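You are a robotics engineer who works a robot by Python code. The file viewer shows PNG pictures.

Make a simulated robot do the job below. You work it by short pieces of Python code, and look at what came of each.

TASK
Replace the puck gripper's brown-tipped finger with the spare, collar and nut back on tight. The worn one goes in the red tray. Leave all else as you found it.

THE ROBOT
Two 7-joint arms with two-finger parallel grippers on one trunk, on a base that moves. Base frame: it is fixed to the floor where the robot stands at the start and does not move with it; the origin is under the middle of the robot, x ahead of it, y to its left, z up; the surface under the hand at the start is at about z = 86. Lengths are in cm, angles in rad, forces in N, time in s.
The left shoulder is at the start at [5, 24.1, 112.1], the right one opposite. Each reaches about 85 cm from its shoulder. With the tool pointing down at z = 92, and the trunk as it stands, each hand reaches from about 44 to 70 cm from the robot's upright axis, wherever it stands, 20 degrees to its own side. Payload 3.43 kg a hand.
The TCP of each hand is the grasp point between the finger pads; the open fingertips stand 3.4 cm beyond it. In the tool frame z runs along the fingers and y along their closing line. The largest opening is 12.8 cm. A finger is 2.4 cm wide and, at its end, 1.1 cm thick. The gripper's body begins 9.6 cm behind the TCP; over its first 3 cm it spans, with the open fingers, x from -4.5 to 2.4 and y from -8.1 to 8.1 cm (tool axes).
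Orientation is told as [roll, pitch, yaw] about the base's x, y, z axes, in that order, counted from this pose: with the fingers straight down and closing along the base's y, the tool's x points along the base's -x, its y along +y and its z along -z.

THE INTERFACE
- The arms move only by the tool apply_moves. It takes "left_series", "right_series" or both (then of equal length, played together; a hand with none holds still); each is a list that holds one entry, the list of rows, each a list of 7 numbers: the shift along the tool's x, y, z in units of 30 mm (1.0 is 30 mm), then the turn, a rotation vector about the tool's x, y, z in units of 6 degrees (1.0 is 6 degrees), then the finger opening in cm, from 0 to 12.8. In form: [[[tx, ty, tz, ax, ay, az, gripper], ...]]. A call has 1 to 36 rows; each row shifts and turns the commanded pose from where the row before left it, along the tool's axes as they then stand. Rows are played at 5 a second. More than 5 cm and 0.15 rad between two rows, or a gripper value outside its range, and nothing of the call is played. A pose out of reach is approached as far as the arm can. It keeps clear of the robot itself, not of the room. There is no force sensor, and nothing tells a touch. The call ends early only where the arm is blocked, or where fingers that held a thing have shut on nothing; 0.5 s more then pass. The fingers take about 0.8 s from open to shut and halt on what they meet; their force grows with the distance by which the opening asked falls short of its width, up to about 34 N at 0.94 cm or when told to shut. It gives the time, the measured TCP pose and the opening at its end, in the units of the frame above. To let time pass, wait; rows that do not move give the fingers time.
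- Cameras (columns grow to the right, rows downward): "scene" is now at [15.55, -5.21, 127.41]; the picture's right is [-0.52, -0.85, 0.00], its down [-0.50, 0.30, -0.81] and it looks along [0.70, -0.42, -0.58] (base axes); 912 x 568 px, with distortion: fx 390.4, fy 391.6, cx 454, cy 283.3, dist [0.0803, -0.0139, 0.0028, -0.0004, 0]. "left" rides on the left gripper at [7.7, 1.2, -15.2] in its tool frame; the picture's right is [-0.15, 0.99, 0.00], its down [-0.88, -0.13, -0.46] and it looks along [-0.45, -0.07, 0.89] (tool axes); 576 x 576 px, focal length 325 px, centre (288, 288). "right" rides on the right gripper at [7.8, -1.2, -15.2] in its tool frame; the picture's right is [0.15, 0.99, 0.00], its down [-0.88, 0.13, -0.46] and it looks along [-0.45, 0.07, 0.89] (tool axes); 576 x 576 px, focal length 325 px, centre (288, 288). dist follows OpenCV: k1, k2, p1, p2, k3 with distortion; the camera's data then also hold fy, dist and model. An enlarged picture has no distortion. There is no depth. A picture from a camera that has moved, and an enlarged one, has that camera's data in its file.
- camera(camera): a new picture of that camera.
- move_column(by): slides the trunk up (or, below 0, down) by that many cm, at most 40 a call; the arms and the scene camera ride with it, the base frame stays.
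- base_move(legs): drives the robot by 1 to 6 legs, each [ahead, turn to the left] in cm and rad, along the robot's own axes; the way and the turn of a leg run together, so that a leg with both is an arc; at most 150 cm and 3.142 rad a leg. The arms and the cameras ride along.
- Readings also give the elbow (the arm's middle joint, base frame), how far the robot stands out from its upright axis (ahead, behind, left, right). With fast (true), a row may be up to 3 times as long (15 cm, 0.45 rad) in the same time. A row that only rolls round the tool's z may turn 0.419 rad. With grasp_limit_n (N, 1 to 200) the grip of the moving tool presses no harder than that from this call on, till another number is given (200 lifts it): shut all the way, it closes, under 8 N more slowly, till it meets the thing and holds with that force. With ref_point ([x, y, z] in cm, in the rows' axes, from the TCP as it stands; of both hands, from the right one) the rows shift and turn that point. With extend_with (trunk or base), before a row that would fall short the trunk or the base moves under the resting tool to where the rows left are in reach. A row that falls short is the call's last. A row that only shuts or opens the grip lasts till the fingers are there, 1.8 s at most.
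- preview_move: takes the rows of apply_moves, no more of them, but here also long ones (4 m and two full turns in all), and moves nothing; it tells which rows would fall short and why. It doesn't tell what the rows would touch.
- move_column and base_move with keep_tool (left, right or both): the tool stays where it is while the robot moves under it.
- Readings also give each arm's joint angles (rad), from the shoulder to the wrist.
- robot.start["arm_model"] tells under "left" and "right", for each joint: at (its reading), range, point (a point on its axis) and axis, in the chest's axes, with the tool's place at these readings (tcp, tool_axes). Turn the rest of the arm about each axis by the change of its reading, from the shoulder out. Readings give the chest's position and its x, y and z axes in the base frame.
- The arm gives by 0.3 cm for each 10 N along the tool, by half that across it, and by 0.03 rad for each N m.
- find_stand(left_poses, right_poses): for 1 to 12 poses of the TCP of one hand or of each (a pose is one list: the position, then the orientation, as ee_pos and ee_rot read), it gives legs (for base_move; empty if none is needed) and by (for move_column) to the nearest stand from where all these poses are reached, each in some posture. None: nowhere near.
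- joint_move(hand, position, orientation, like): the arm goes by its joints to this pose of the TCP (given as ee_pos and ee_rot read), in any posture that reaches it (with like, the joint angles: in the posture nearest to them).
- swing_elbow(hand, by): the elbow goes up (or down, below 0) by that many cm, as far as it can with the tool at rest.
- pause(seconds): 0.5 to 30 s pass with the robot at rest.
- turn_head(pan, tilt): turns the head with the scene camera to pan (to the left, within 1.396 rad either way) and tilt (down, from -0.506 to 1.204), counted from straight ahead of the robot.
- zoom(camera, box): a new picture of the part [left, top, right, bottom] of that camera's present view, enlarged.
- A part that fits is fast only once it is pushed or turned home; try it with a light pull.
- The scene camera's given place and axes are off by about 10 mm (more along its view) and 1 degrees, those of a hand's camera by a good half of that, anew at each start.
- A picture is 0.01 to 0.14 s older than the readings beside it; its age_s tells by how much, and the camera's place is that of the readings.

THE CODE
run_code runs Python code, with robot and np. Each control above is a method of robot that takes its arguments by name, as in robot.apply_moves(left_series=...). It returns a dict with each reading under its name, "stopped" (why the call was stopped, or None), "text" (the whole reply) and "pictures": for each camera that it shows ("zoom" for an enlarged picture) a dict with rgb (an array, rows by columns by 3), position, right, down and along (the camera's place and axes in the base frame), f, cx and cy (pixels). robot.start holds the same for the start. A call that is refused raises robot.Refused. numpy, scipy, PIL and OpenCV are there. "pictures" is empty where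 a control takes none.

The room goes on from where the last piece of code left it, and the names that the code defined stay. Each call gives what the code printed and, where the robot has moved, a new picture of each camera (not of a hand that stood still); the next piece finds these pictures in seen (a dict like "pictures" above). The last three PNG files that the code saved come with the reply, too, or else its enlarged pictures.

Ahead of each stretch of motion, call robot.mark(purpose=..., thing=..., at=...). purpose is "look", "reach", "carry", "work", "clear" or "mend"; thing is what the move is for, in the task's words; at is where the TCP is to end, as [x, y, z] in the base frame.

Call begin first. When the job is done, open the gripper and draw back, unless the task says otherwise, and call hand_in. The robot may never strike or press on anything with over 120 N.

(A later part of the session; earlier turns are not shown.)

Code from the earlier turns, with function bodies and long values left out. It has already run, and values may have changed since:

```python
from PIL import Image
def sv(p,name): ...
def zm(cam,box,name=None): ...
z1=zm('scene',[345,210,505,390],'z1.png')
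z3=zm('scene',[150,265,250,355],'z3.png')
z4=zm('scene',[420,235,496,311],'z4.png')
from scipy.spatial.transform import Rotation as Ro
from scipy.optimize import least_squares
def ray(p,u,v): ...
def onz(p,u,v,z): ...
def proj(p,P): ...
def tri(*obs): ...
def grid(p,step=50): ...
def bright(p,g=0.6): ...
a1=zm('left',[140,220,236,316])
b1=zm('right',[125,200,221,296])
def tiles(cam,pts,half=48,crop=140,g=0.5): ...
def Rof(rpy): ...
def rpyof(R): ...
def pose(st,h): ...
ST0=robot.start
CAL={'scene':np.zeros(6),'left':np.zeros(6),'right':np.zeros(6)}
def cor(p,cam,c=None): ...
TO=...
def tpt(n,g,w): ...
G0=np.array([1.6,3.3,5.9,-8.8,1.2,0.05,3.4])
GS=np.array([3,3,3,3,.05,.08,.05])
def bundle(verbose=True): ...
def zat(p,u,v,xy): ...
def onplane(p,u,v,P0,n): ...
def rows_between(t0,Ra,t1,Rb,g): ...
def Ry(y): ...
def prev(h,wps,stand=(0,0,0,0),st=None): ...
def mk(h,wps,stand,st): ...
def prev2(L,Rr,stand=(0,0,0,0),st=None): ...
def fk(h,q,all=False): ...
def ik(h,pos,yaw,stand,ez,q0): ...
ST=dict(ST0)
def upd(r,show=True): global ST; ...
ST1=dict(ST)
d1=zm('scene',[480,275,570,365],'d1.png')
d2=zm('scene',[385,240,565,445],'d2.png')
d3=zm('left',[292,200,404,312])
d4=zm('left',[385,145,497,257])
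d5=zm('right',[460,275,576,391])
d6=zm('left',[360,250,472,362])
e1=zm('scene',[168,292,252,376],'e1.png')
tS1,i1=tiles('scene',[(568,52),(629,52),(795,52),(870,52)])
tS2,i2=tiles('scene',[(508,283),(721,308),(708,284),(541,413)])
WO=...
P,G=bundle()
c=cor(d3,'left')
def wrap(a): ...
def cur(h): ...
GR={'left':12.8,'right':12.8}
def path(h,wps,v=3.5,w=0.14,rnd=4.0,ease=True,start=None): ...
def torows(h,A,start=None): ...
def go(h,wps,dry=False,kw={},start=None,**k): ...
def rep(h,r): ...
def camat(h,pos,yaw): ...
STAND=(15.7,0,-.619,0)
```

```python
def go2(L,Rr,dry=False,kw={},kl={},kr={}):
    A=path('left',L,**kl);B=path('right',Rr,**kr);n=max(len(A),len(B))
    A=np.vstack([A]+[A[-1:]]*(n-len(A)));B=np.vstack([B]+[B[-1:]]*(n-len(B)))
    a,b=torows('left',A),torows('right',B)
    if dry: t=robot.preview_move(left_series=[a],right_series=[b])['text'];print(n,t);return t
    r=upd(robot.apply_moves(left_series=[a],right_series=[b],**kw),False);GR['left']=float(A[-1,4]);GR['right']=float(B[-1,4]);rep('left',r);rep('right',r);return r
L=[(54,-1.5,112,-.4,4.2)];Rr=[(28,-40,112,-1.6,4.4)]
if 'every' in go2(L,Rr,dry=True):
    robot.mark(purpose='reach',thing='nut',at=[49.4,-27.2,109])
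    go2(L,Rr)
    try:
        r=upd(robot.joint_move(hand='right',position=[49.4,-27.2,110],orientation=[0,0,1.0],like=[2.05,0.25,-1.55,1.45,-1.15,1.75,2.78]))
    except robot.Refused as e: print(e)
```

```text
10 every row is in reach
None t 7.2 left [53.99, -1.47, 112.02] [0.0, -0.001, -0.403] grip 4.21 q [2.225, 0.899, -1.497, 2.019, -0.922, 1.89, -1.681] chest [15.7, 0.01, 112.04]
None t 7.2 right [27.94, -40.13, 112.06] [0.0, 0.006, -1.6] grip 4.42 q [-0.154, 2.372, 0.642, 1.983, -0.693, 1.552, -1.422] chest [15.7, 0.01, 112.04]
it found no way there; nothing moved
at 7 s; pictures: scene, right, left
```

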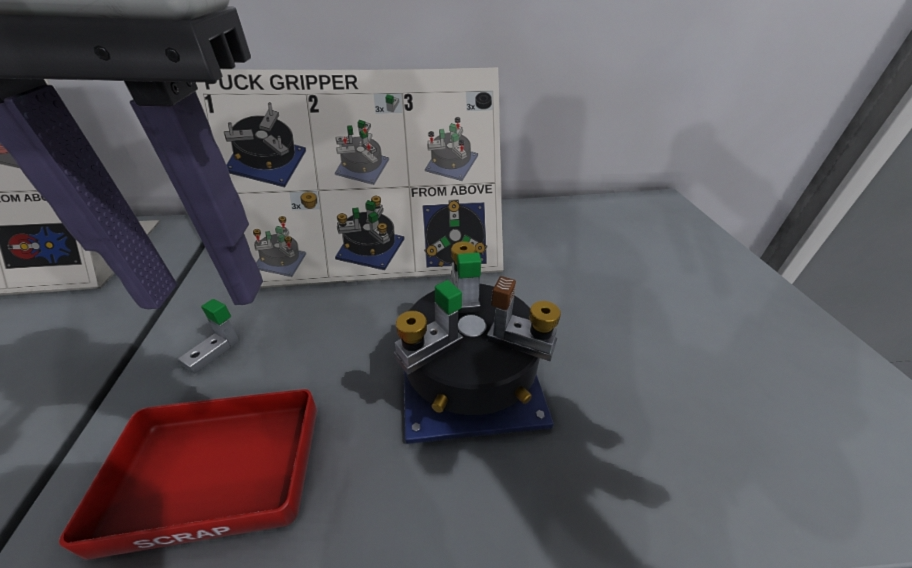

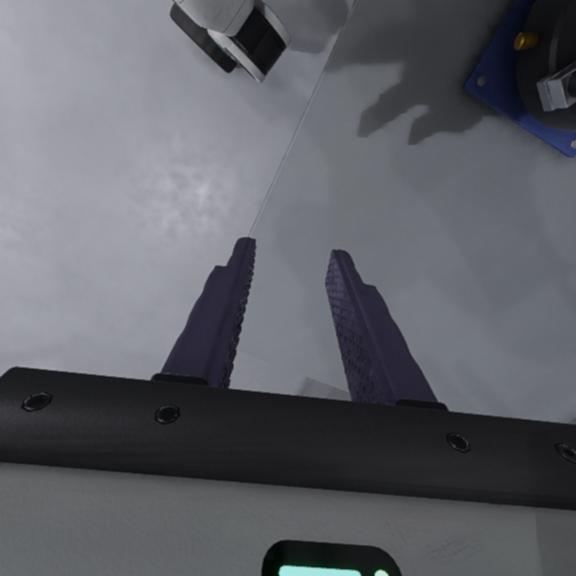

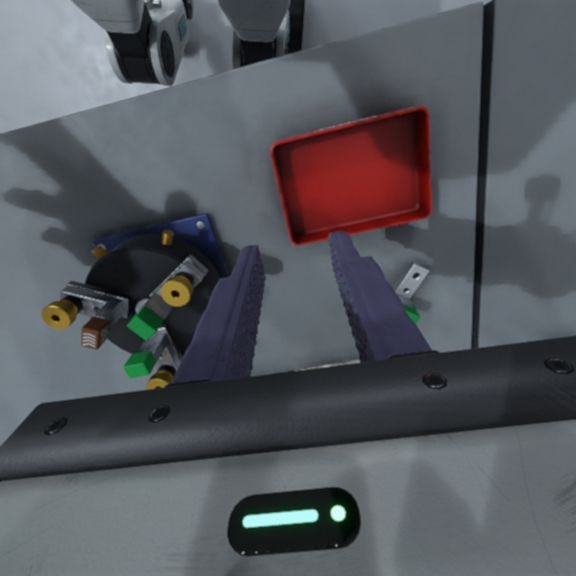

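```python
def W(t): return Ro.from_euler('z',STAND[2]).as_matrix()@t+[15.7,0,112.04]
qa=np.array(ST['right_joint angles']);qb=ik('right',(49.4,-27.2,110),1.0,STAND,13,[2,.3,-1.3,1.4,-1.2,1.9,2.8])[0]
for s in np.linspace(0,1,9):
    t,R,p=fk('right',qa+(qb-qa)*s,True);print(W(t),R[:,2],W(p[3]))
for ez in (5,10,15,20,25):
    print(ez,ik('right',(28,-40,112),-1.6,STAND,ez,qa),ik('right',(28,-40,112),-1.6,STAND,ez,[2.5,1,-2,2,-.7,1.5,-1.4]))
for ez in (10,15,20,25,28):
    print(ez,ik('right',(49.4,-27.2,102),-1.6,STAND,ez,qa))
```

```text
[ 27.866 -39.98  111.961] [-0.004  0.003 -1.   ] [ -2.061 -42.387 134.615]
[ 24.32  -46.503 113.836] [ 0.125  0.214 -0.969] [ -9.519 -43.94  128.565]
[ 22.554 -50.409 112.326] [ 0.199  0.426 -0.882] [-12.605 -46.081 120.582]
[ 24.671 -51.468 109.37 ] [ 0.187  0.609 -0.771] [-10.788 -48.802 113.023]
[ 30.302 -49.438 107.293] [ 0.085  0.721 -0.687] [ -4.741 -51.508 108.124]
[ 37.24  -44.481 107.09 ] [-0.067  0.725 -0.685] [  3.88  -53.184 107.298]
[ 43.157 -37.726 108.073] [-0.183  0.597 -0.781] [ 12.95  -52.738 110.715]
[ 47.054 -31.26  109.053] [-0.174  0.342 -0.924] [ 20.502 -49.387 117.285]
[ 49.4  -27.2  109.97] [-0. -0. -1.] [ 25.252 -42.954 125.04 ]
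5 (array([-1.38 ,  2.234,  2.197,  1.982, -1.073,  2.204, -0.881]), np.float64(0.0)) (array([ 1.761,  0.908, -0.944,  1.982, -1.073,  2.204, -0.881]), np.float64(0.0))
10 (array([-1.017,  2.144,  1.742,  1.982, -0.996,  2.002, -1.02 ]), np.float64(0.0)) (array([ 2.124,  0.998, -1.4  ,  1.982, -0.997,  2.002, -1.02 ]), np.float64(0.0))
15 (array([-0.615,  2.16 ,  1.253,  1.982, -0.901,  1.817, -1.16 ]), np.float64(0.0)) (array([ 2.526,  0.981, -1.889,  1.982, -0.901,  1.817, -1.16 ]), np.float64(0.0))
20 (array([-0.286,  2.277,  0.831,  1.982, -0.779,  1.641, -1.32 ]), np.float64(0.0)) (array([ 2.855,  0.864, -2.311,  1.982, -0.779,  1.641, -1.32 ]), np.float64(0.0))
25 (array([-0.063,  2.487,  0.493,  1.982, -0.604,  1.467, -1.529]), np.float64(0.0)) (array([ 3.078,  0.655, -2.649,  1.982, -0.604,  1.467, -1.529]), np.float64(0.0))
10 (array([-1.235,  2.858,  1.576,  1.573, -1.247,  1.667, -0.854]), np.float64(0.0))
15 (array([-1.04 ,  2.881,  1.328,  1.573, -1.058,  1.489, -0.933]), np.float64(0.0))
20 (array([-0.833,  2.961,  1.058,  1.573, -0.816,  1.308, -1.068]), np.float64(0.0))
25 (array([-0.583,  3.169,  0.7  ,  1.574, -0.384,  1.117, -1.362]), np.float64(0.0))
28 (array([-0.444,  3.379,  0.459,  1.574,  0.   ,  1.067, -1.648]), np.float64(0.015))
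at 7 s; pictures: none, as the robot has not moved
```

```python
robot.mark(purpose='reach',thing='nut',at=[49.4,-27.2,112])
done=False
for yaw,q7 in ((1.0,2.78),(2.0,1.78),(3.0,.78),(-2.14,-.36)):
    for z,ez in ((110,18),(113,18),(108,10)):
        qb=ik('right',(49.4,-27.2,z),yaw,STAND,ez,[2,.3,-1.3,1.4,-1.2,1.9,q7])[0]
        try:
            robot.mark(purpose='reach',thing='nut',at=[49.4,-27.2,z])
            r=upd(robot.joint_move(hand='right',position=[49.4,-27.2,z],orientation=[0,0,yaw],like=[float(a) for a in qb]));done=True;print(yaw,z,ez);break
        except robot.Refused as e: print(yaw,z,ez,e)
    if done: break
```

```text
1.0 110 18 it found no way there; nothing moved
1.0 113 18 it found no way there; nothing moved
1.0 108 10 it found no way there; nothing moved
2.0 110 18 it found no way there; nothing moved
2.0 113 18 it found no way there; nothing moved
2.0 108 10 it found no way there; nothing moved
3.0 110 18 it found no way there; nothing moved
3.0 113 18 it found no way there; nothing moved
3.0 108 10 it found no way there; nothing moved
-2.14 110 18 it found no way there; nothing moved
-2.14 113 18 it found no way there; nothing moved
-2.14 108 10 it found no way there; nothing moved
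at 7 s; pictures: scene
```

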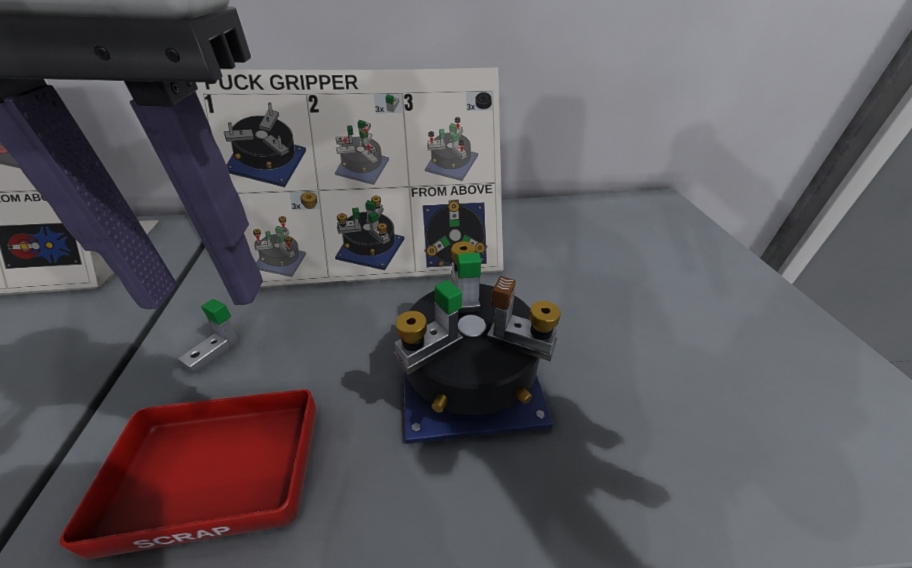

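```python
for w in [(49.4,-27.2,110,-2.14),(49.4,-27.2,106,-2.14),(44,-36,108,-2.14),(40,-45,104,-2.14)]:
    print(w,prev('right',[w],st=ST)['text'])
for tgt in [(49.4,-27.2,107),(42,-40,104),(36,-45,100),(30,-45,100),(25,-45,100),(30,-45,96),(40,-45,96)]:
  for ez in (0,5,10):
    qb=ik('right',tgt,-3,STAND,ez,[2,.3,-1.3,1.4,-1.2,1.9,0])[0]
    T=[fk('right',qa+(qb-qa)*s) for s in np.linspace(0,1,21)]
    print(tgt,ez,qb.round(2),'minz',round(min(W(t)[2] for t,R in T),1),'tilt',round(max(np.degrees(np.arccos(-R[2,2].clip(-1,1))) for t,R in T)))
```

```text
(49.4, -27.2, 110, -2.14) right hand would fall short: row 1 (row 1: joint 2 at its end (1 is at the shoulder); short by 11.0 cm and 0.227 rad; another posture of the arm reaches the last pose; with extend_with the robot looks for a place from which the rows are in reach)
(49.4, -27.2, 106, -2.14) right hand would fall short: row 1 (row 1: joint 2 at its end (1 is at the shoulder); short by 10.7 cm and 0.209 rad; another posture of the arm reaches the last pose; with extend_with the robot looks for a place from which the rows are in reach)
(44, -36, 108, -2.14) right hand would fall short: row 1 (row 1: joint 2 at its end (1 is at the shoulder); short by 1.5 cm and 0.052 rad; another posture of the arm reaches the last pose; with extend_with the robot looks for a place from which the rows are in reach)
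(40, -45, 104, -2.14) every row is in reach
(49.4, -27.2, 107) 0 [ 1.53  0.08 -0.89  1.49 -1.69  2.24  0.59] minz 100.6 tilt 35
(49.4, -27.2, 107) 5 [ 1.71  0.19 -1.14  1.49 -1.46  2.03  0.59] minz 102.9 tilt 40
(49.4, -27.2, 107) 10 [ 1.89  0.25 -1.4   1.49 -1.27  1.84  0.54] minz 104.8 tilt 45
(42, -40, 104) 0 [ 1.53  0.58 -1.01  1.71 -1.53  2.11  0.37] minz 100.9 tilt 26
(42, -40, 104) 5 [ 1.75  0.66 -1.31  1.71 -1.37  1.92  0.34] minz 101.8 tilt 31
(42, -40, 104) 10 [ 1.98  0.68 -1.62  1.71 -1.22  1.73  0.29] minz 102.6 tilt 36
(36, -45, 100) 0 [ 1.53  0.89 -1.14  1.87 -1.47  1.96  0.24] minz 99.0 tilt 21
(36, -45, 100) 5 [ 1.82  0.93 -1.51  1.87 -1.35  1.78  0.21] minz 99.3 tilt 26
(36, -45, 100) 10 [ 2.11  0.91 -1.88  1.87 -1.23  1.6   0.15] minz 99.3 tilt 32
(30, -45, 100) 0 [ 1.51  1.08 -1.1   2.05 -1.39  1.95  0.24] minz 99.6 tilt 16
(30, -45, 100) 5 [ 1.91  1.12 -1.57  2.05 -1.3   1.77  0.2 ] minz 99.6 tilt 22
(30, -45, 100) 10 [ 2.29  1.08 -2.03  2.05 -1.2   1.6   0.14] minz 99.5 tilt 29
(25, -45, 100) 0 [ 1.48  1.25 -1.04  2.18 -1.33  1.95  0.21] minz 99.9 tilt 12
(25, -45, 100) 5 [ 2.09  1.29 -1.73  2.18 -1.25  1.77  0.15] minz 99.8 tilt 20
(25, -45, 100) 10 [ 2.61  1.21 -2.31  2.18 -1.17  1.6   0.09] minz 99.6 tilt 28
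(30, -45, 96) 0 [ 1.53  1.13 -1.26  2.1  -1.45  1.82  0.22] minz 96.0 tilt 15
(30, -45, 96) 5 [ 1.94  1.14 -1.74  2.1  -1.35  1.64  0.19] minz 95.9 tilt 22
(30, -45, 96) 10 [ 2.31  1.08 -2.17  2.1  -1.26  1.47  0.14] minz 95.8 tilt 29
(40, -45, 96) 0 [ 1.55  0.81 -1.3   1.77 -1.53  1.82  0.2 ] minz 95.4 tilt 23
(40, -45, 96) 5 [ 1.8   0.83 -1.63  1.77 -1.4   1.64  0.19] minz 95.6 tilt 29
(40, -45, 96) 10 [ 2.05  0.79 -1.97  1.77 -1.25  1.47  0.14] minz 95.6 tilt 35
at 7 s; pictures: scene
```

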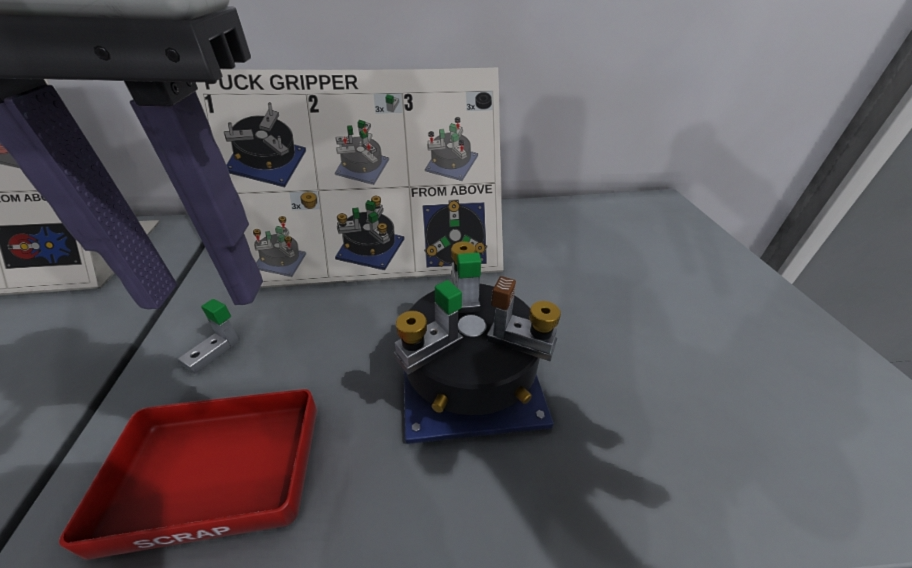

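```python
done=False
for tgt,ez in [((49.4,-27.2,107),6),((46,-31,107),7),((43,-35,106),6),((40,-38,105),5),((35,-40,105),5),((30,-40,106),6),((36,-42,101),2),((30,-42,101),2),((26,-44,101),2)]:
    for yaw,q7 in ((1.3,2.5),(-3,.3),(-1.7,-1)):
        qb=ik('right',tgt,yaw,STAND,ez,[2,.3,-1.3,1.4,-1.2,1.9,q7])[0]
        try:
            robot.mark(purpose='reach',thing='nut',at=list(tgt))
            r=upd(robot.joint_move(hand='right',position=list(tgt),orientation=[0,0,yaw],like=[float(a) for a in qb]));done=True;print(yaw,tgt,ez);break
        except robot.Refused as e: print(yaw,tgt,ez,e)
    if done: break
```

```text
1.3 (49.4, -27.2, 107) 6 it found no way there; nothing moved
-3 (49.4, -27.2, 107) 6 it found no way there; nothing moved
-1.7 (49.4, -27.2, 107) 6 it found no way there; nothing moved
1.3 (46, -31, 107) 7 it found no way there; nothing moved
-3 (46, -31, 107) 7 it found no way there; nothing moved
-1.7 (46, -31, 107) 7 it found no way there; nothing moved
1.3 (43, -35, 106) 6 it found no way there; nothing moved
-3 (43, -35, 106) 6 it found no way there; nothing moved
-1.7 (43, -35, 106) 6 it found no way there; nothing moved
time_s: 11.9
left_ee_pos: [54.03, -1.49, 111.99]
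left_ee_rot: [0.002, -0.001, -0.403]
left_grip_width: 4.21
left_joint angles: [2.234, 0.895, -1.506, 2.016, -0.92, 1.89, -1.684]
left_elbow: [60.62, 25.94, 125.08]
right_ee_pos: [40.1, -38.11, 104.91]
right_ee_rot: [0.001, 0.002, 1.3]
right_grip_width: 4.42
right_joint angles: [1.777, 0.679, -1.293, 1.799, -1.309, 1.925, 2.414]
right_elbow: [15.54, -51.38, 117.56]
trunk travel left (down, up): [-29.2, 10.9]
robot x, y, heading: [15.74, -0.21, -0.615]
stands out: [48.8, 28.0, 53.1, 48.7]
chest position: [15.7, -0.07, 111.91]
chest axes: [[0.8143, -0.5804, -0.0001], [0.5804, 0.8143, 0.0], [0.0001, 0.0, 1.0]]
head pan, tilt: [0.15, 0.7]
1.3 (40, -38, 105) 5
at 12 s; pictures: scene, right
```

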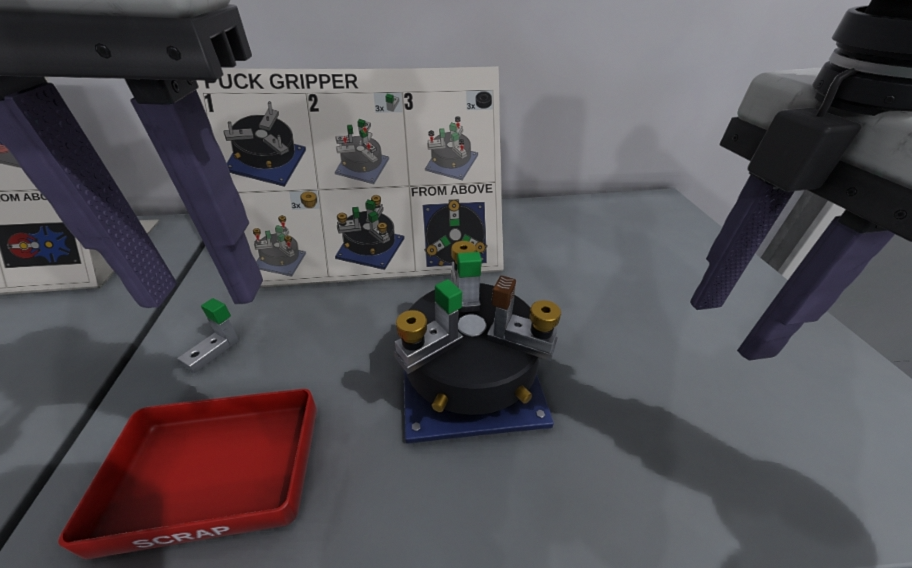

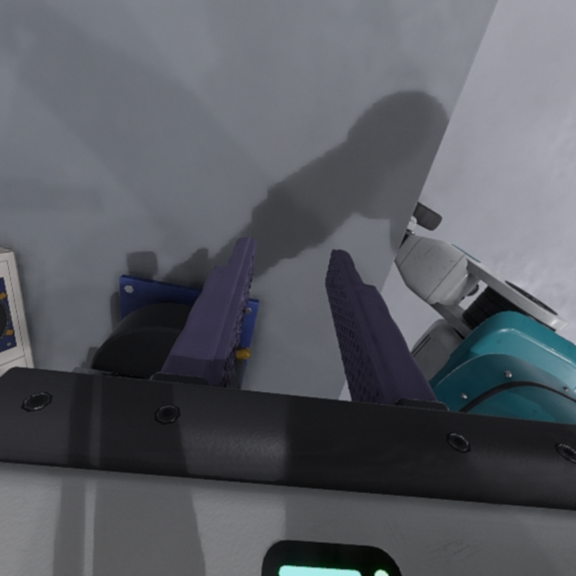

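```python
f0=zm('right',[90,250,186,346])
robot.mark(purpose='reach',thing='nut',at=[49.4,-27.2,105])
go('right',[(49.4,-27.2,105,1.0,4.4)],v=2.5)
ST2=dict(ST)
f1=zm('right',[220,170,360,310]);f2=zm('left',[30,265,140,375]);f3=zm('left',[365,245,461,341]);f4=zm('scene',[490,250,600,360],'f4.png')
Image.fromarray(np.vstack([np.hstack([bright(f1,.8),bright(f2,.8)]),np.hstack([bright(f3,.8),bright(f0,.8)])])).save('f1.png')
```

```text
None t 13.9 right [49.48, -27.16, 105.13] [-0.003, 0.0, 0.999] grip 4.42 q [2.007, 0.267, -1.602, 1.525, -1.157, 1.672, 2.794] chest [15.7, -0.07, 111.92]
at 14 s; pictures: scene, right, f4.png, f1.png
```

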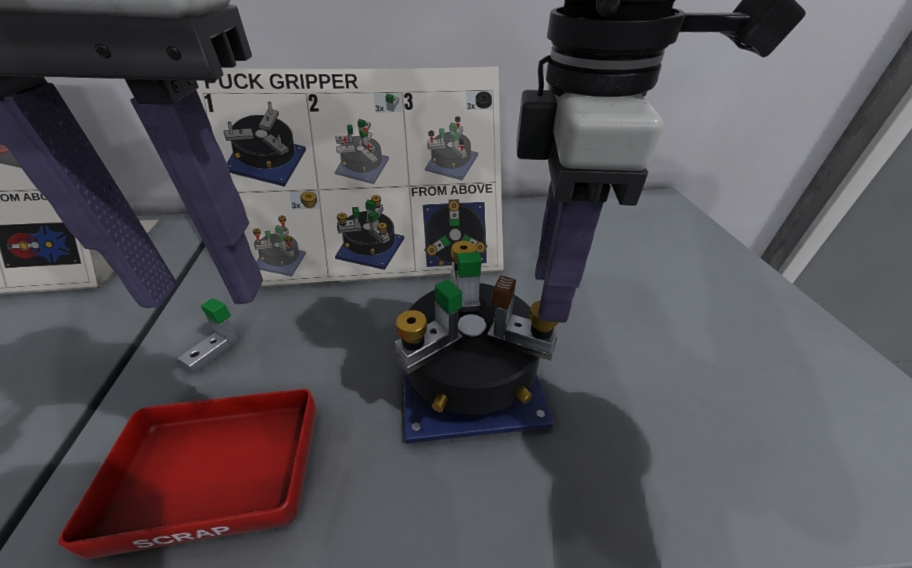

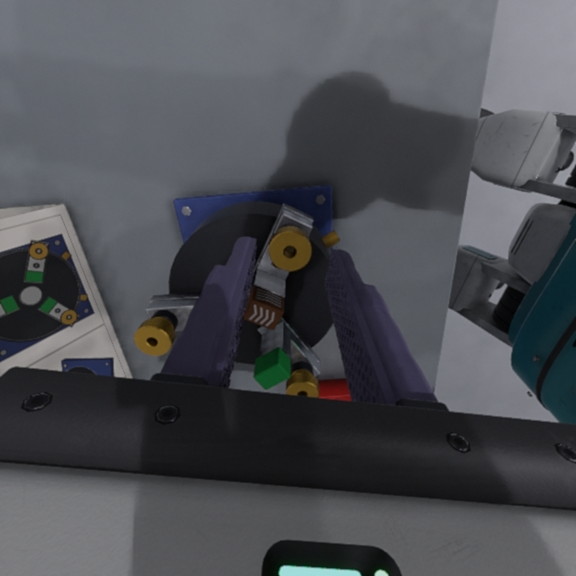

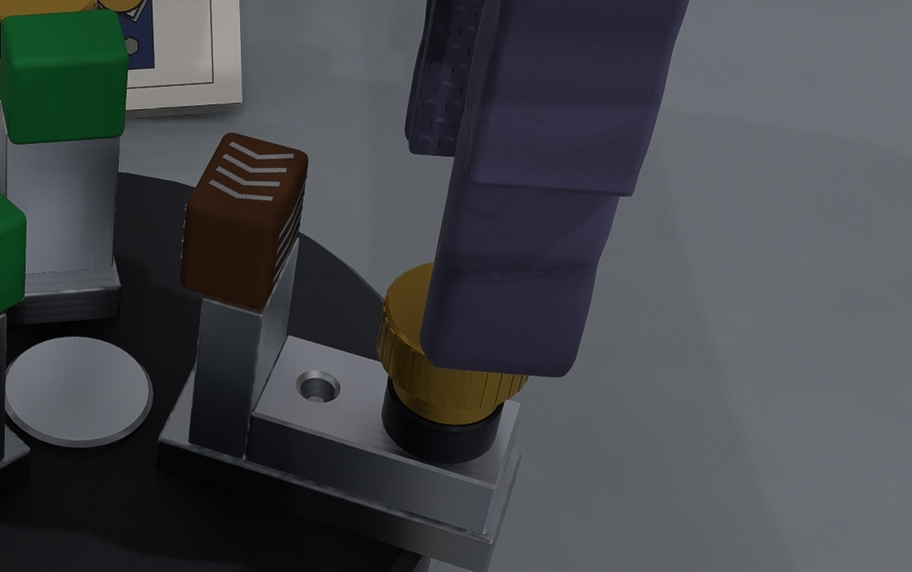

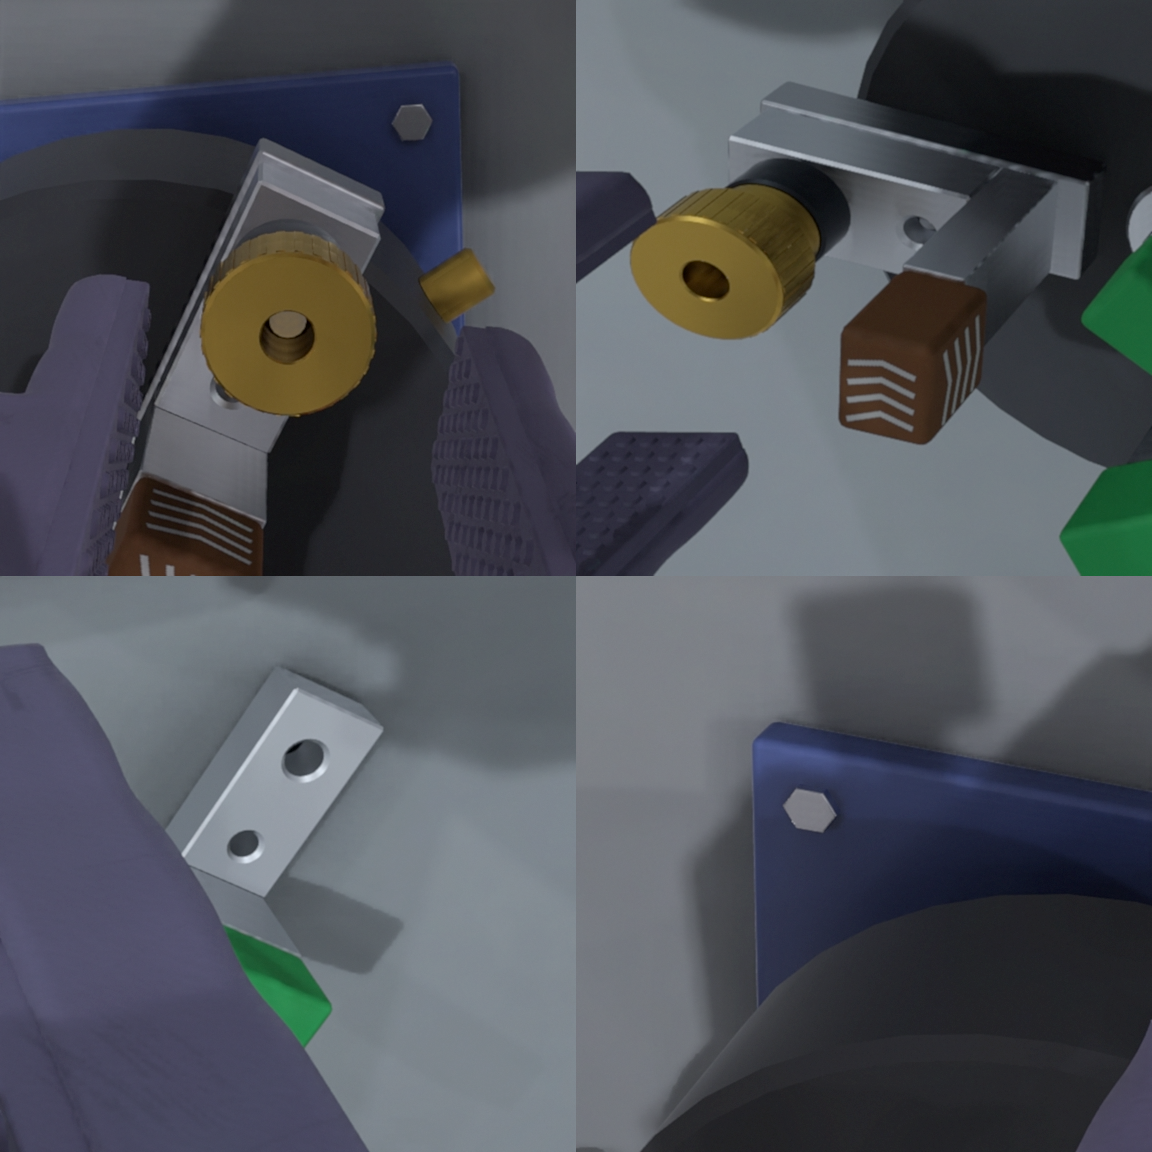

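```python
WO+=[('right',f1,'nut',287,336),('right',f1,'bA',412,122),('right',f1,'fc',378,236),('right',f1,'ff',262,181),('right',f1,'if',157,404),('right',f1,'in',271,452),
('left',f2,'nut',130,280),('left',f2,'fc',153,138),('left',f2,'in',391,197),('left',f2,'jc',186,103),
('left',f3,'S_hole',305,185),('left',f3,'S_pin',245,271),('left',f3,'S_on',296,112),('left',f3,'S_of',384,153),('left',f3,'S_in',183,282),('left',f3,'S_if',267,322),('left',f3,'S_onb',277,91),
('right',f1,'stud',288,323),('left',d3,'stud',196,396)]
TO+=[('right',f1,ST2,'right','p-n',149,281),('right',f1,ST2,'right','p+n',465,326),('left',f2,ST2,'right','p-n',38,432),('left',f2,ST2,'right','p-f',161,433)]
P,G=bundle()
t,R=pose(ST,'right');print('nut in tool',R.T@(P['nut']-t), R.T@(onz(cor(f1,'right'),287,336,P['nut'][2])-t))
```

```text
{'scene': array([-0.751,  1.244, -0.621, -0.001, -0.005, -0.007]), 'left': array([-0.439,  0.418, -0.115, -0.001, -0.006,  0.014]), 'right': array([-0.316,  0.01 ,  0.074, -0.005, -0.004,  0.005])} [0.033 0.059 0.043 0.001 0.001 0.001 0.009 0.037 0.055 0.001 0.001 0.001 0.011 0.037 0.055 0.002 0.001 0.001] [  2.486   2.924   5.333 -10.658   1.157   0.134   3.401] 165.27752741618352
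S_b [73.704  2.295 86.064] [0.857 0.165 0.701]
S_hole [72.382  6.79  87.342] [0.223 0.081 0.255]
S_if [75.39   4.638 87.167] [0.254 0.077 0.271]
S_in [73.321  3.367 87.225] [0.235 0.072 0.262]
S_of [72.643  8.6   87.261] [0.224 0.088 0.256]
S_on [70.587  7.287 87.355] [0.206 0.08  0.247]
S_onb [70.654  7.318 85.971] [0.21  0.082 0.256]
S_pin [73.702  4.761 87.353] [0.237 0.076 0.262]
bA [ 46.546 -26.481  87.005] [0.048 0.036 0.104]
bB [ 51.196 -13.653  86.906] [0.089 0.044 0.151]
disc [ 55.279 -22.398  94.632] [0.13  0.07  0.175]
fc [ 47.775 -27.161  96.831] [0.033 0.03  0.076]
fcL [ 52.649 -13.936  96.723] [0.293 0.106 0.343]
ff [ 49.262 -28.892  96.891] [0.042 0.036 0.102]
if [ 52.866 -25.872  96.886] [0.052 0.038 0.105]
in [ 51.319 -24.092  96.919] [0.039 0.035 0.085]
jc [ 47.533 -27.265  95.37 ] [0.047 0.039 0.084]
nut [ 49.562 -27.155  99.875] [0.032 0.03  0.075]
nutB [ 62.172 -24.955  99.812] [0.251 0.095 0.255]
nutL [ 53.881 -15.096  99.821] [0.097 0.039 0.126]
pL [ 49.547 -15.547  91.549] [0.243 0.116 0.37 ]
pR [ 46.297 -23.984  91.699] [0.082 0.048 0.114]
pin [ 51.266 -25.625  96.926] [0.118 0.079 0.181]
stud [ 49.569 -27.106  99.231] [0.048 0.043 0.142]
res left s+2 [-0.502 -2.067]
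res left p-f [-2.359 -0.092]
res left p+n [-2.1    1.517]
res left p+f [-2.518  0.644]
res right p-n [-0.015  5.129]
res right p+n [-2.008  3.376]
res right p+f [-0.779  3.127]
res scene p-f [0.962 2.186]
res scene p+n [-2.426  1.017]
res scene s-2 [ 2.006 -1.499]
res right p-n [-2.709 -3.995]
res right p+n [ 0.879 -5.161]
res left disc [-1.906 -1.223]
res left nut [2.408 1.109]
res left nutL [1.85  0.839]
res left fc [2.075 0.376]
res left in [2.306 0.813]
res right nut [ 1.465 -2.544]
res right bA [ 0.632 -1.925]
res right fc [ 1.301 -2.628]
res right in [ 0.935 -2.016]
res left jc [-0.314 -2.062]
res right stud [ 1.374 -1.857]
res left stud [3.008 1.276]
nut in tool [-0.049 -0.05   5.255] [-0.173 -0.097  5.255]
at 14 s; pictures: none, as the robot has not moved
```

```python
def fkw(st,h):
    t,R=fk(h,st[h+'_joint angles']);C=np.array(st['chest axes']).T
    return C@t+st['chest position'],C@R
for h,lst in (('right',[(ST0,b1),(ST1,d5),(ST2,f1)]),('left',[(ST0,a1),(ST1,d3),(ST2,f2)])):
    for st,p in lst:
        t,R=pose(st,h);t2,R2=fkw(st,h)
        print(h,'ee',t,'fk-ee',t2-t,Ro.from_matrix(R.T@R2).as_rotvec(),'cam/ee',R.T@(p['position']-t),'cam/fk',R2.T@(p['position']-t2),R.T@p['along'],R2.T@p['along'],R2.T@p['right'])
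for p in (d1,f4,seen['scene'],zm('scene',[490,250,600,360])): print(p['position'],p['along'],p['right'])
print(seen['right']['position'],f1['position'])
```

```text
right ee [ 29.83 -32.44 111.75] fk-ee [ 0.05  -0.003  0.105] [-0.003 -0.002 -0.001] cam/ee [  7.873  -1.026 -15.16 ] cam/fk [  7.89   -0.976 -15.075] [-0.452  0.069  0.889] [-0.45   0.066  0.89 ] [ 0.145  0.989 -0.   ]
right ee [ 21.2  -43.64 111.82] fk-ee [-0.067 -0.019 -0.035] [ 0.001 -0.    -0.003] cam/ee [  7.835  -1.117 -15.139] cam/fk [  7.788  -1.045 -15.177] [-0.451  0.068  0.89 ] [-0.451  0.067  0.89 ] [ 0.145  0.989 -0.001]
right ee [ 49.48 -27.16 105.13] fk-ee [-0.06   0.021 -0.152] [ 0.001  0.001 -0.002] cam/ee [  7.612  -0.948 -15.097] cam/fk [  7.609  -1.005 -15.243] [-0.45   0.066  0.89 ] [-0.451  0.066  0.89 ] [0.145 0.989 0.   ]
left ee [ 36.99  -4.88 111.96] fk-ee [ 0.025 -0.012  0.032] [0.    0.001 0.001] cam/ee [  7.838   1.206 -15.4  ] cam/fk [  7.873   1.205 -15.363] [-0.451 -0.067  0.89 ] [-0.451 -0.066  0.89 ] [-0.146  0.989 -0.   ]
left ee [ 42.85 -25.59 112.07] fk-ee [ 0.17   0.104 -0.091] [ 0.    -0.    -0.002] cam/ee [  7.814   1.104 -15.201] cam/fk [  7.887   0.932 -15.293] [-0.45  -0.067  0.891] [-0.45  -0.068  0.891] [-0.15   0.989 -0.   ]
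left ee [ 54.02  -1.5  111.99] fk-ee [-0.103 -0.052 -0.141] [ 0.001  0.001 -0.   ] cam/ee [  7.899   1.026 -15.316] cam/fk [  7.832   1.104 -15.453] [-0.45  -0.068  0.89 ] [-0.451 -0.067  0.89 ] [-0.146  0.989  0.001]
[ 29.98  -8.46 126.61] [ 0.682 -0.347 -0.644] [-0.453 -0.891  0.   ]
[ 29.99  -8.46 126.53] [ 0.682 -0.347 -0.644] [-0.453 -0.892  0.   ]
[ 29.99  -8.46 126.53] [ 0.682 -0.347 -0.644] [-0.453 -0.892  0.   ]
[ 29.99  -8.46 126.53] [ 0.682 -0.347 -0.644] [-0.453 -0.892  0.   ]
[ 46.12 -34.05 120.23] [ 46.12 -34.05 120.23]
at 14 s; pictures: 219_zoom.png
```

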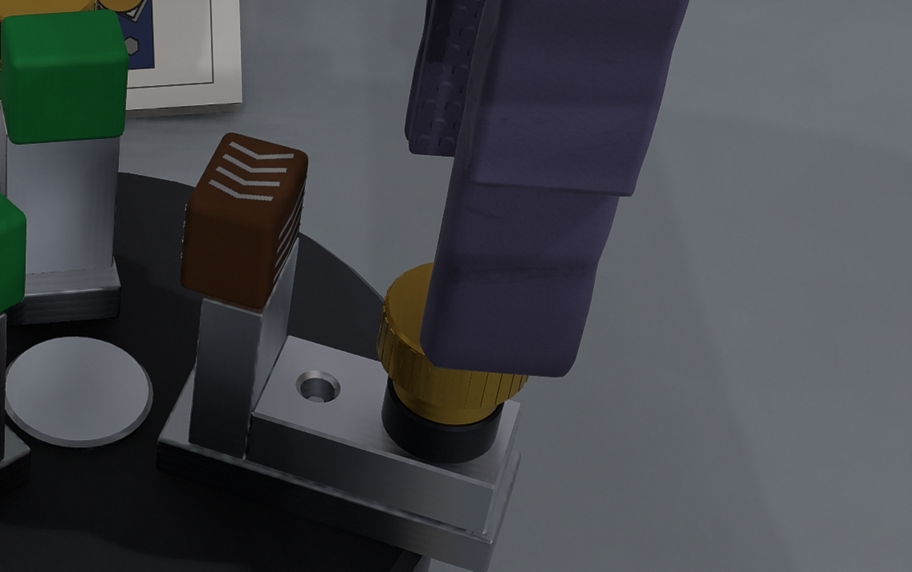

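```python
def orth(M):
    u,_,v=np.linalg.svd(M);return u@v
MT={'left':(np.array([7.75,1.15,-15.2]),orth(np.array([[-.147,.989,0],[-.880,-.131,-.456],[-.451,-.067,.890]]).T)),
    'right':(np.array([7.75,-1.15,-15.2]),orth(np.array([[.145,.989,0],[-.880,.129,-.456],[-.451,.066,.890]]).T))}
def camR(p): return np.array([p['right'],p['down'],p['along']]).T
def setcam(p,t,R):
    q=dict(p);q['position']=t;q['right'],q['down'],q['along']=R.T;return q
def toolcam(p,h,c=None):
    c=CAL[h] if c is None else c
    t,R=MT[h];return setcam(p,t+R@c[:3],R@Ro.from_rotvec(c[3:]).as_matrix())
def est(st,h,p):
    """best tool pose from readings"""
    t,R=pose(st,h);t2,R2=fkw(st,h);R3=camR(p)@MT[h][1].T;Rm=orth(.4*R+R2+R3)
    return (t+t2+p['position']-Rm@MT[h][0])/3,Rm
def worldcam(p,h,t,R,c=None):
    q=toolcam(p,h,c);return setcam(p,t+R@q['position'],R@camR(q))
VIEWS=[('left',ST0,a1),('right',ST0,b1),('left',ST1,d3),('right',ST1,d5),('left',ST2,f2),('right',ST2,f1),('scene',ST0,z1),('scene',ST1,d1)]
def vid(cam,p): return min([i for i,v in enumerate(VIEWS) if v[0]==cam],key=lambda i:np.linalg.norm(VIEWS[i][2]['position']-p['position']))
def sid(h,st): return [i for i,v in enumerate(VIEWS) if v[0]==h and v[1] is st][0]
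def bundle(show=None):
    global P,G,VP
    names=sorted({o[2] for o in WO});nv=len(VIEWS)
    P0=[P[n] if n in P else tri(*[(cor(o[1],o[0]),o[3],o[4]) for o in WO if o[2]==n])[0] for n in names]
    B=[(p['position'],camR(p)) if c=='scene' else est(st,c,p) for c,st,p in VIEWS]
    ti=[(vid(o[0],o[1]),sid(o[3],o[2])) if o[0]!=o[3] else None for o in TO];wi=[vid(o[0],o[1]) for o in WO]
    x0=np.concatenate([CAL['scene'],CAL['left'],CAL['right'],G,np.zeros(6*nv),np.ravel(P0)]);k=25+6*nv
    def vp(x): return [(t+d[:3],Ro.from_rotvec(d[3:]).as_matrix()@R) for (t,R),d in zip(B,x[25:k].reshape(-1,6))]
    def f(x):
        C=dict(scene=x[:6],left=x[6:12],right=x[12:18]);g=x[18:25];PP=dict(zip(names,x[k:].reshape(-1,3)));r=[];V=vp(x)
        M={c:((MT[c][0]+MT[c][1]@C[c][:3],MT[c][1]@Ro.from_rotvec(C[c][3:]).as_matrix()) if c!='scene' else (C[c][:3],Ro.from_rotvec(C[c][3:]).as_matrix())) for c in C}
        CV=[(t+R@M[v[0]][0],R@M[v[0]][1]) for (t,R),v in zip(V,VIEWS)]
        def e(c,p,X,u,v):
            q=c[1].T@(X-c[0]);return q[:2]/q[2]-np.array([u-p['cx'],v-p['cy']])/p['f']
        for (cam,p,st,h,n,u,v),ii in zip(TO,ti):
            w=st[h+'_grip_width'];w=12.8 if w>12.7 else w;X=tpt(n,g,w)
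            if ii is None: r+=list(e(M[cam],p,X,u,v)/.001)
            else: r+=list(e(CV[ii[0]],p,V[ii[1]][0]+V[ii[1]][1]@X,u,v)/.001)
        for (cam,p,n,u,v),i in zip(WO,wi): r+=list(e(CV[i],p,PP[n],u,v)/.001)
        for c,s in (('scene',1),('left',.6),('right',.6)): r+=list(C[c][:3]/s)+list(C[c][3:]/(s*.0175))
        r+=list((g-G0)/GS);r+=list((x[25:k].reshape(-1,6)/[.06,.06,.06,.0012,.0012,.0012]).ravel())
        return np.array(r)
    s=least_squares(f,x0);x=s.x;sd=np.sqrt(np.diag(np.linalg.inv(s.jac.T@s.jac)))
    CAL.update(scene=x[:6],left=x[6:12],right=x[12:18]);P=dict(zip(names,x[k:].reshape(-1,3)));G=x[18:25];VP=vp(x)
    print(CAL,G,s.cost)
    for i,n in enumerate(names):
        if show is None or n in show: print(n,P[n],sd[k+3*i:k+3+3*i])
    for i,o in enumerate(TO+WO):
        if np.abs(s.fun[2*i:2*i+2]).max()>2: print('res',o[0],o[-3],s.fun[2*i:2*i+2])
bundle()
t,R=VP[5];print(t,rpyof(R),'nut in tool',R.T@(P['nut']-t))
```

```text
{'scene': array([-0.832,  1.243, -0.455, -0.003, -0.004, -0.009]), 'left': array([-0.331,  0.531, -0.141,  0.005, -0.01 ,  0.013]), 'right': array([-0.204, -0.023,  0.269, -0.005, -0.001,  0.006])} [  2.323   2.927   5.338 -10.5     1.171   0.082   3.399] 46.432111554412884
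S_b [73.78   2.297 85.814] [0.459 0.099 0.385]
S_hole [72.305  6.782 87.202] [0.163 0.073 0.187]
S_if [75.276  4.628 87.041] [0.181 0.07  0.195]
S_in [73.22   3.363 87.099] [0.166 0.066 0.186]
S_of [72.572  8.588 87.115] [0.167 0.079 0.19 ]
S_on [70.525  7.281 87.21 ] [0.152 0.073 0.181]
S_onb [70.579  7.309 85.837] [0.154 0.074 0.187]
S_pin [73.605  4.754 87.222] [0.17  0.069 0.188]
bA [ 46.468 -26.45   87.086] [0.051 0.037 0.085]
bB [ 51.076 -13.622  87.047] [0.068 0.041 0.104]
disc [ 55.185 -22.323  94.673] [0.08  0.048 0.11 ]
fc [ 47.75  -27.118  96.786] [0.041 0.034 0.069]
fcL [ 52.488 -13.913  96.78 ] [0.152 0.062 0.183]
ff [ 49.231 -28.864  96.794] [0.044 0.037 0.078]
if [ 52.837 -25.833  96.772] [0.049 0.037 0.08 ]
in [ 51.289 -24.046  96.802] [0.044 0.036 0.073]
jc [ 47.546 -27.183  95.343] [0.044 0.037 0.072]
nut [ 49.541 -27.113  99.785] [0.04  0.035 0.067]
nutB [ 62.177 -24.847  99.765] [0.138 0.061 0.148]
nutL [ 53.838 -15.047  99.827] [0.064 0.037 0.089]
pL [ 49.416 -15.528  91.624] [0.13  0.067 0.197]
pR [ 46.334 -23.934  91.674] [0.058 0.039 0.084]
pin [ 51.336 -25.554  96.828] [0.071 0.051 0.108]
stud [ 49.533 -27.082  99.097] [0.046 0.038 0.094]
res scene p-f [1.815 3.704]
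[ 49.405 -27.098 105.054] [-0.004  0.001  1.   ] nut in tool [-0.065 -0.103  5.269]
at 14 s; pictures: none, as the robot has not moved
```

```python
CMD={'right':np.array([49.405,-27.10,105.05,1.0]),'left':np.r_[VP[4][0],-.402]}
def mv(h,wps,**k):
    r=go(h,wps,start=CMD[h],**k)
    if r is not None: CMD[h]=np.array(wps[-1][:4],float)
    return r
NX,NY=49.54,-27.11
robot.mark(purpose='reach',thing='nut',at=[NX,NY,101.85])
mv('right',[(NX,NY,101.85,1.0,3.8)],v=1.6)
def grip(h,w,**kw):
    r=upd(robot.apply_moves(**{h+'_series':[[[0,0,0,0,0,0,w]]]},**kw),False);GR[h]=w;rep(h,r);return r
grip('right',0)
def look(h='right',sbox=[490,260,600,370],box=[232,205,344,317],other=[30,265,140,375]):
    a=zm(h,box);s=zm('scene',sbox);o=zm('left' if h=='right' else 'right',other)
    Image.fromarray(np.hstack([bright(a,.8),bright(o,.8)])).save('h.png');Image.fromarray(bright(s,.75)).save('s.png');return a,o,s
g1=look();ST3=dict(ST)
```

```text
None t 15.0 right [49.4, -27.25, 101.89] [0.0, 0.001, 0.997] grip 3.82 q [1.958, 0.279, -1.634, 1.573, -1.199, 1.616, 2.813] chest [15.7, -0.07, 111.92]
None t 15.6 right [49.48, -27.31, 101.75] [-0.002, -0.001, 0.998] grip 2.66 q [1.958, 0.281, -1.635, 1.573, -1.201, 1.614, 2.813] chest [15.72, -0.08, 111.92]
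at 16 s; pictures: scene, right, h.png, s.png
```

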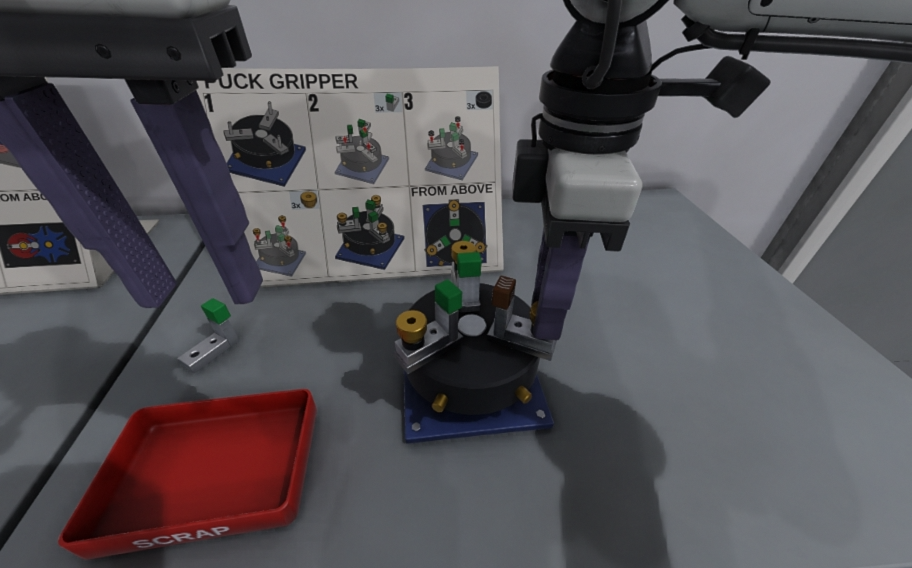

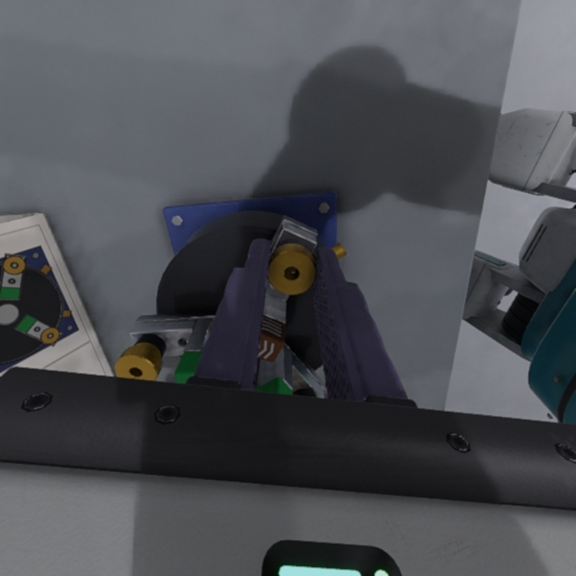

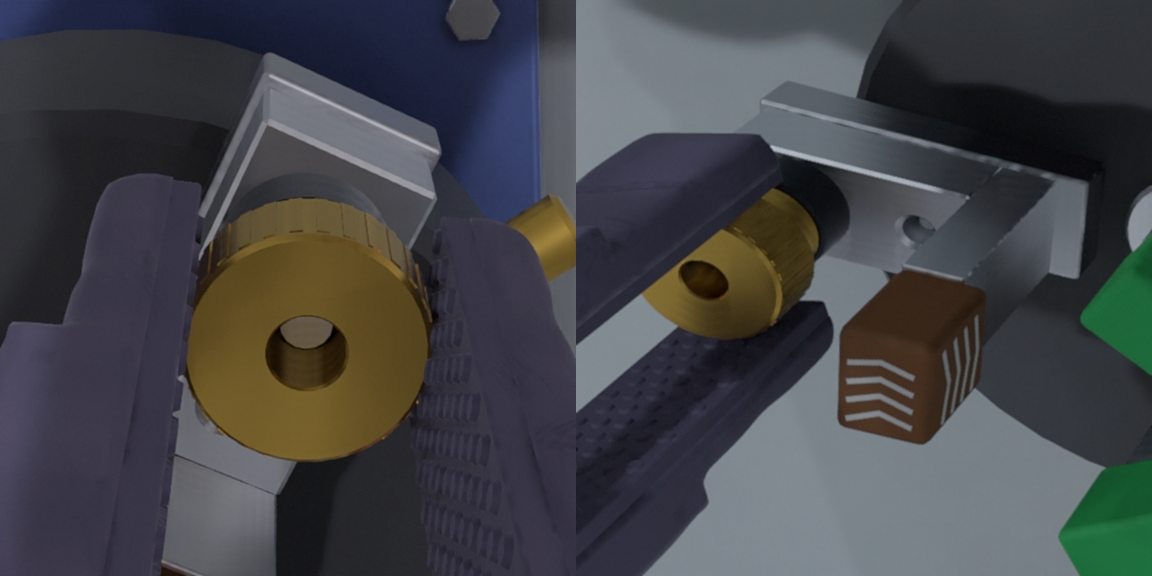

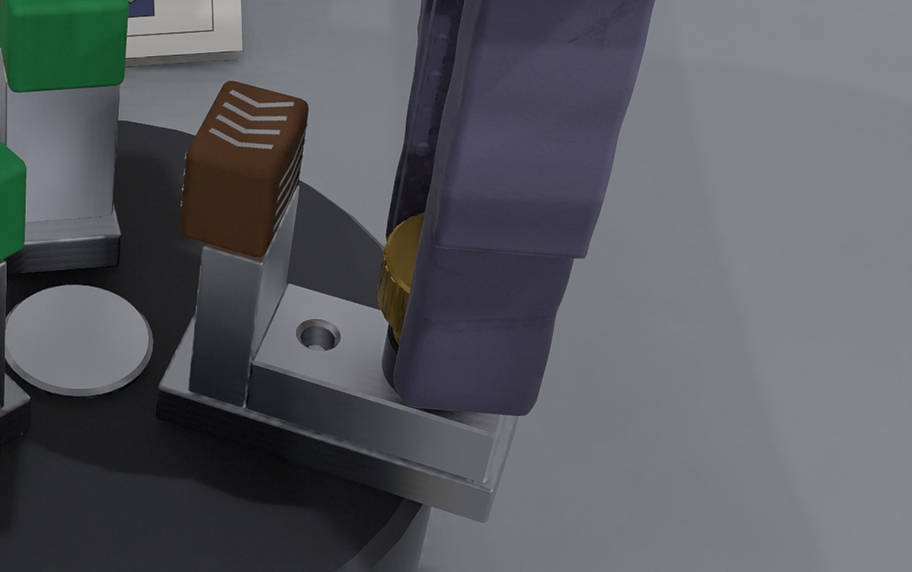

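```python
def pnp(h,obs,st=None):
    st=st or ST;t0,Ra=est(st,h,obs[0][0])
    def f(x):
        t,R=t0+x[:3],Ro.from_rotvec(x[3:]).as_matrix()@Ra
        r=[(proj(worldcam(p,h,t,R),P[n])-[u,v])/p['f']/.001 for p,n,u,v in obs]
        return np.r_[np.ravel(r),x[:3]/[.15,.15,.06],x[3:]/.0012]
    s=least_squares(f,np.zeros(6));t,R=t0+s.x[:3],Ro.from_rotvec(s.x[3:]).as_matrix()@Ra
    print('est',t0,'pnp',t,rpyof(R),'cost',round(s.cost,1),'cmd',CMD[h]);return t,R
a=g1[0]
t,R=pnp('right',[(a,'nut',307,352),(a,'fc',435,194),(a,'ff',268,121),(a,'in',276,494),(a,'bA',473,15),(a,'jc',441,150)])
print(R.T@(P['nut']-t), onz(toolcam(a,'right'),307,352,2.03))
for uv in [(201,185),(440,219)]: print(onz(toolcam(a,'right'),*uv,3.4))
```

```text
est [ 49.47  -27.225 101.715] pnp [ 49.473 -27.169 101.701] [-0.002  0.     0.999] cost 6.5 cmd [ 49.54 -27.11 101.85   1.  ]
[-0.084 -0.024  1.916] [-0.137 -0.005  2.03 ]
[ 1.159 -1.41   3.4  ]
[1.134 1.385 3.4  ]
at 16 s; pictures: none, as the robot has not moved
```

```python
CMD['right']=np.array([49.475,-27.17,101.72,1.0])
def turn(dyaw,dz,ex=0.0,w=0.38,w0=0.1,h='right',dry=False,kw={}):
    n=1
    while True:
        k=np.arange(n);sp=np.minimum(w,np.minimum(w0+.1*k,.15+.15*k[::-1]))
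        if sp.sum()>=abs(dyaw): break
        n+=1
    s=np.cumsum(sp)/sp.sum();c=CMD[h];ctr=c[:3]+Ry(c[3])@[ex,0,0]
    A=np.array([np.r_[ctr+[0,0,dz*a]-Ry(c[3]+dyaw*a)@[ex,0,0],c[3]+dyaw*a,GR[h]] for a in s])
    rows=torows(h,A,c)
    if dry: print(n,robot.preview_move(**{h+'_series':[rows]})['text']);return
    r=upd(robot.apply_moves(**{h+'_series':[rows]},fast=True,**kw),False);rep(h,r);CMD[h]=A[-1,:4].copy()
    if r['stopped']: print(r['text'])
    return r
robot.mark(purpose='work',thing='nut',at=[NX,NY,101.9])
turn(2.84,0.15,ex=-.08)
g2=look()
```

```text
None t 18.0 right [49.58, -27.13, 101.98] [-0.002, -0.001, -2.443] grip 2.66 q [1.815, 0.271, -1.456, 1.566, -1.33, 1.747, 0.012] chest [15.69, 0.06, 112.23]
at 18 s; pictures: scene, right, h.png, s.png
```

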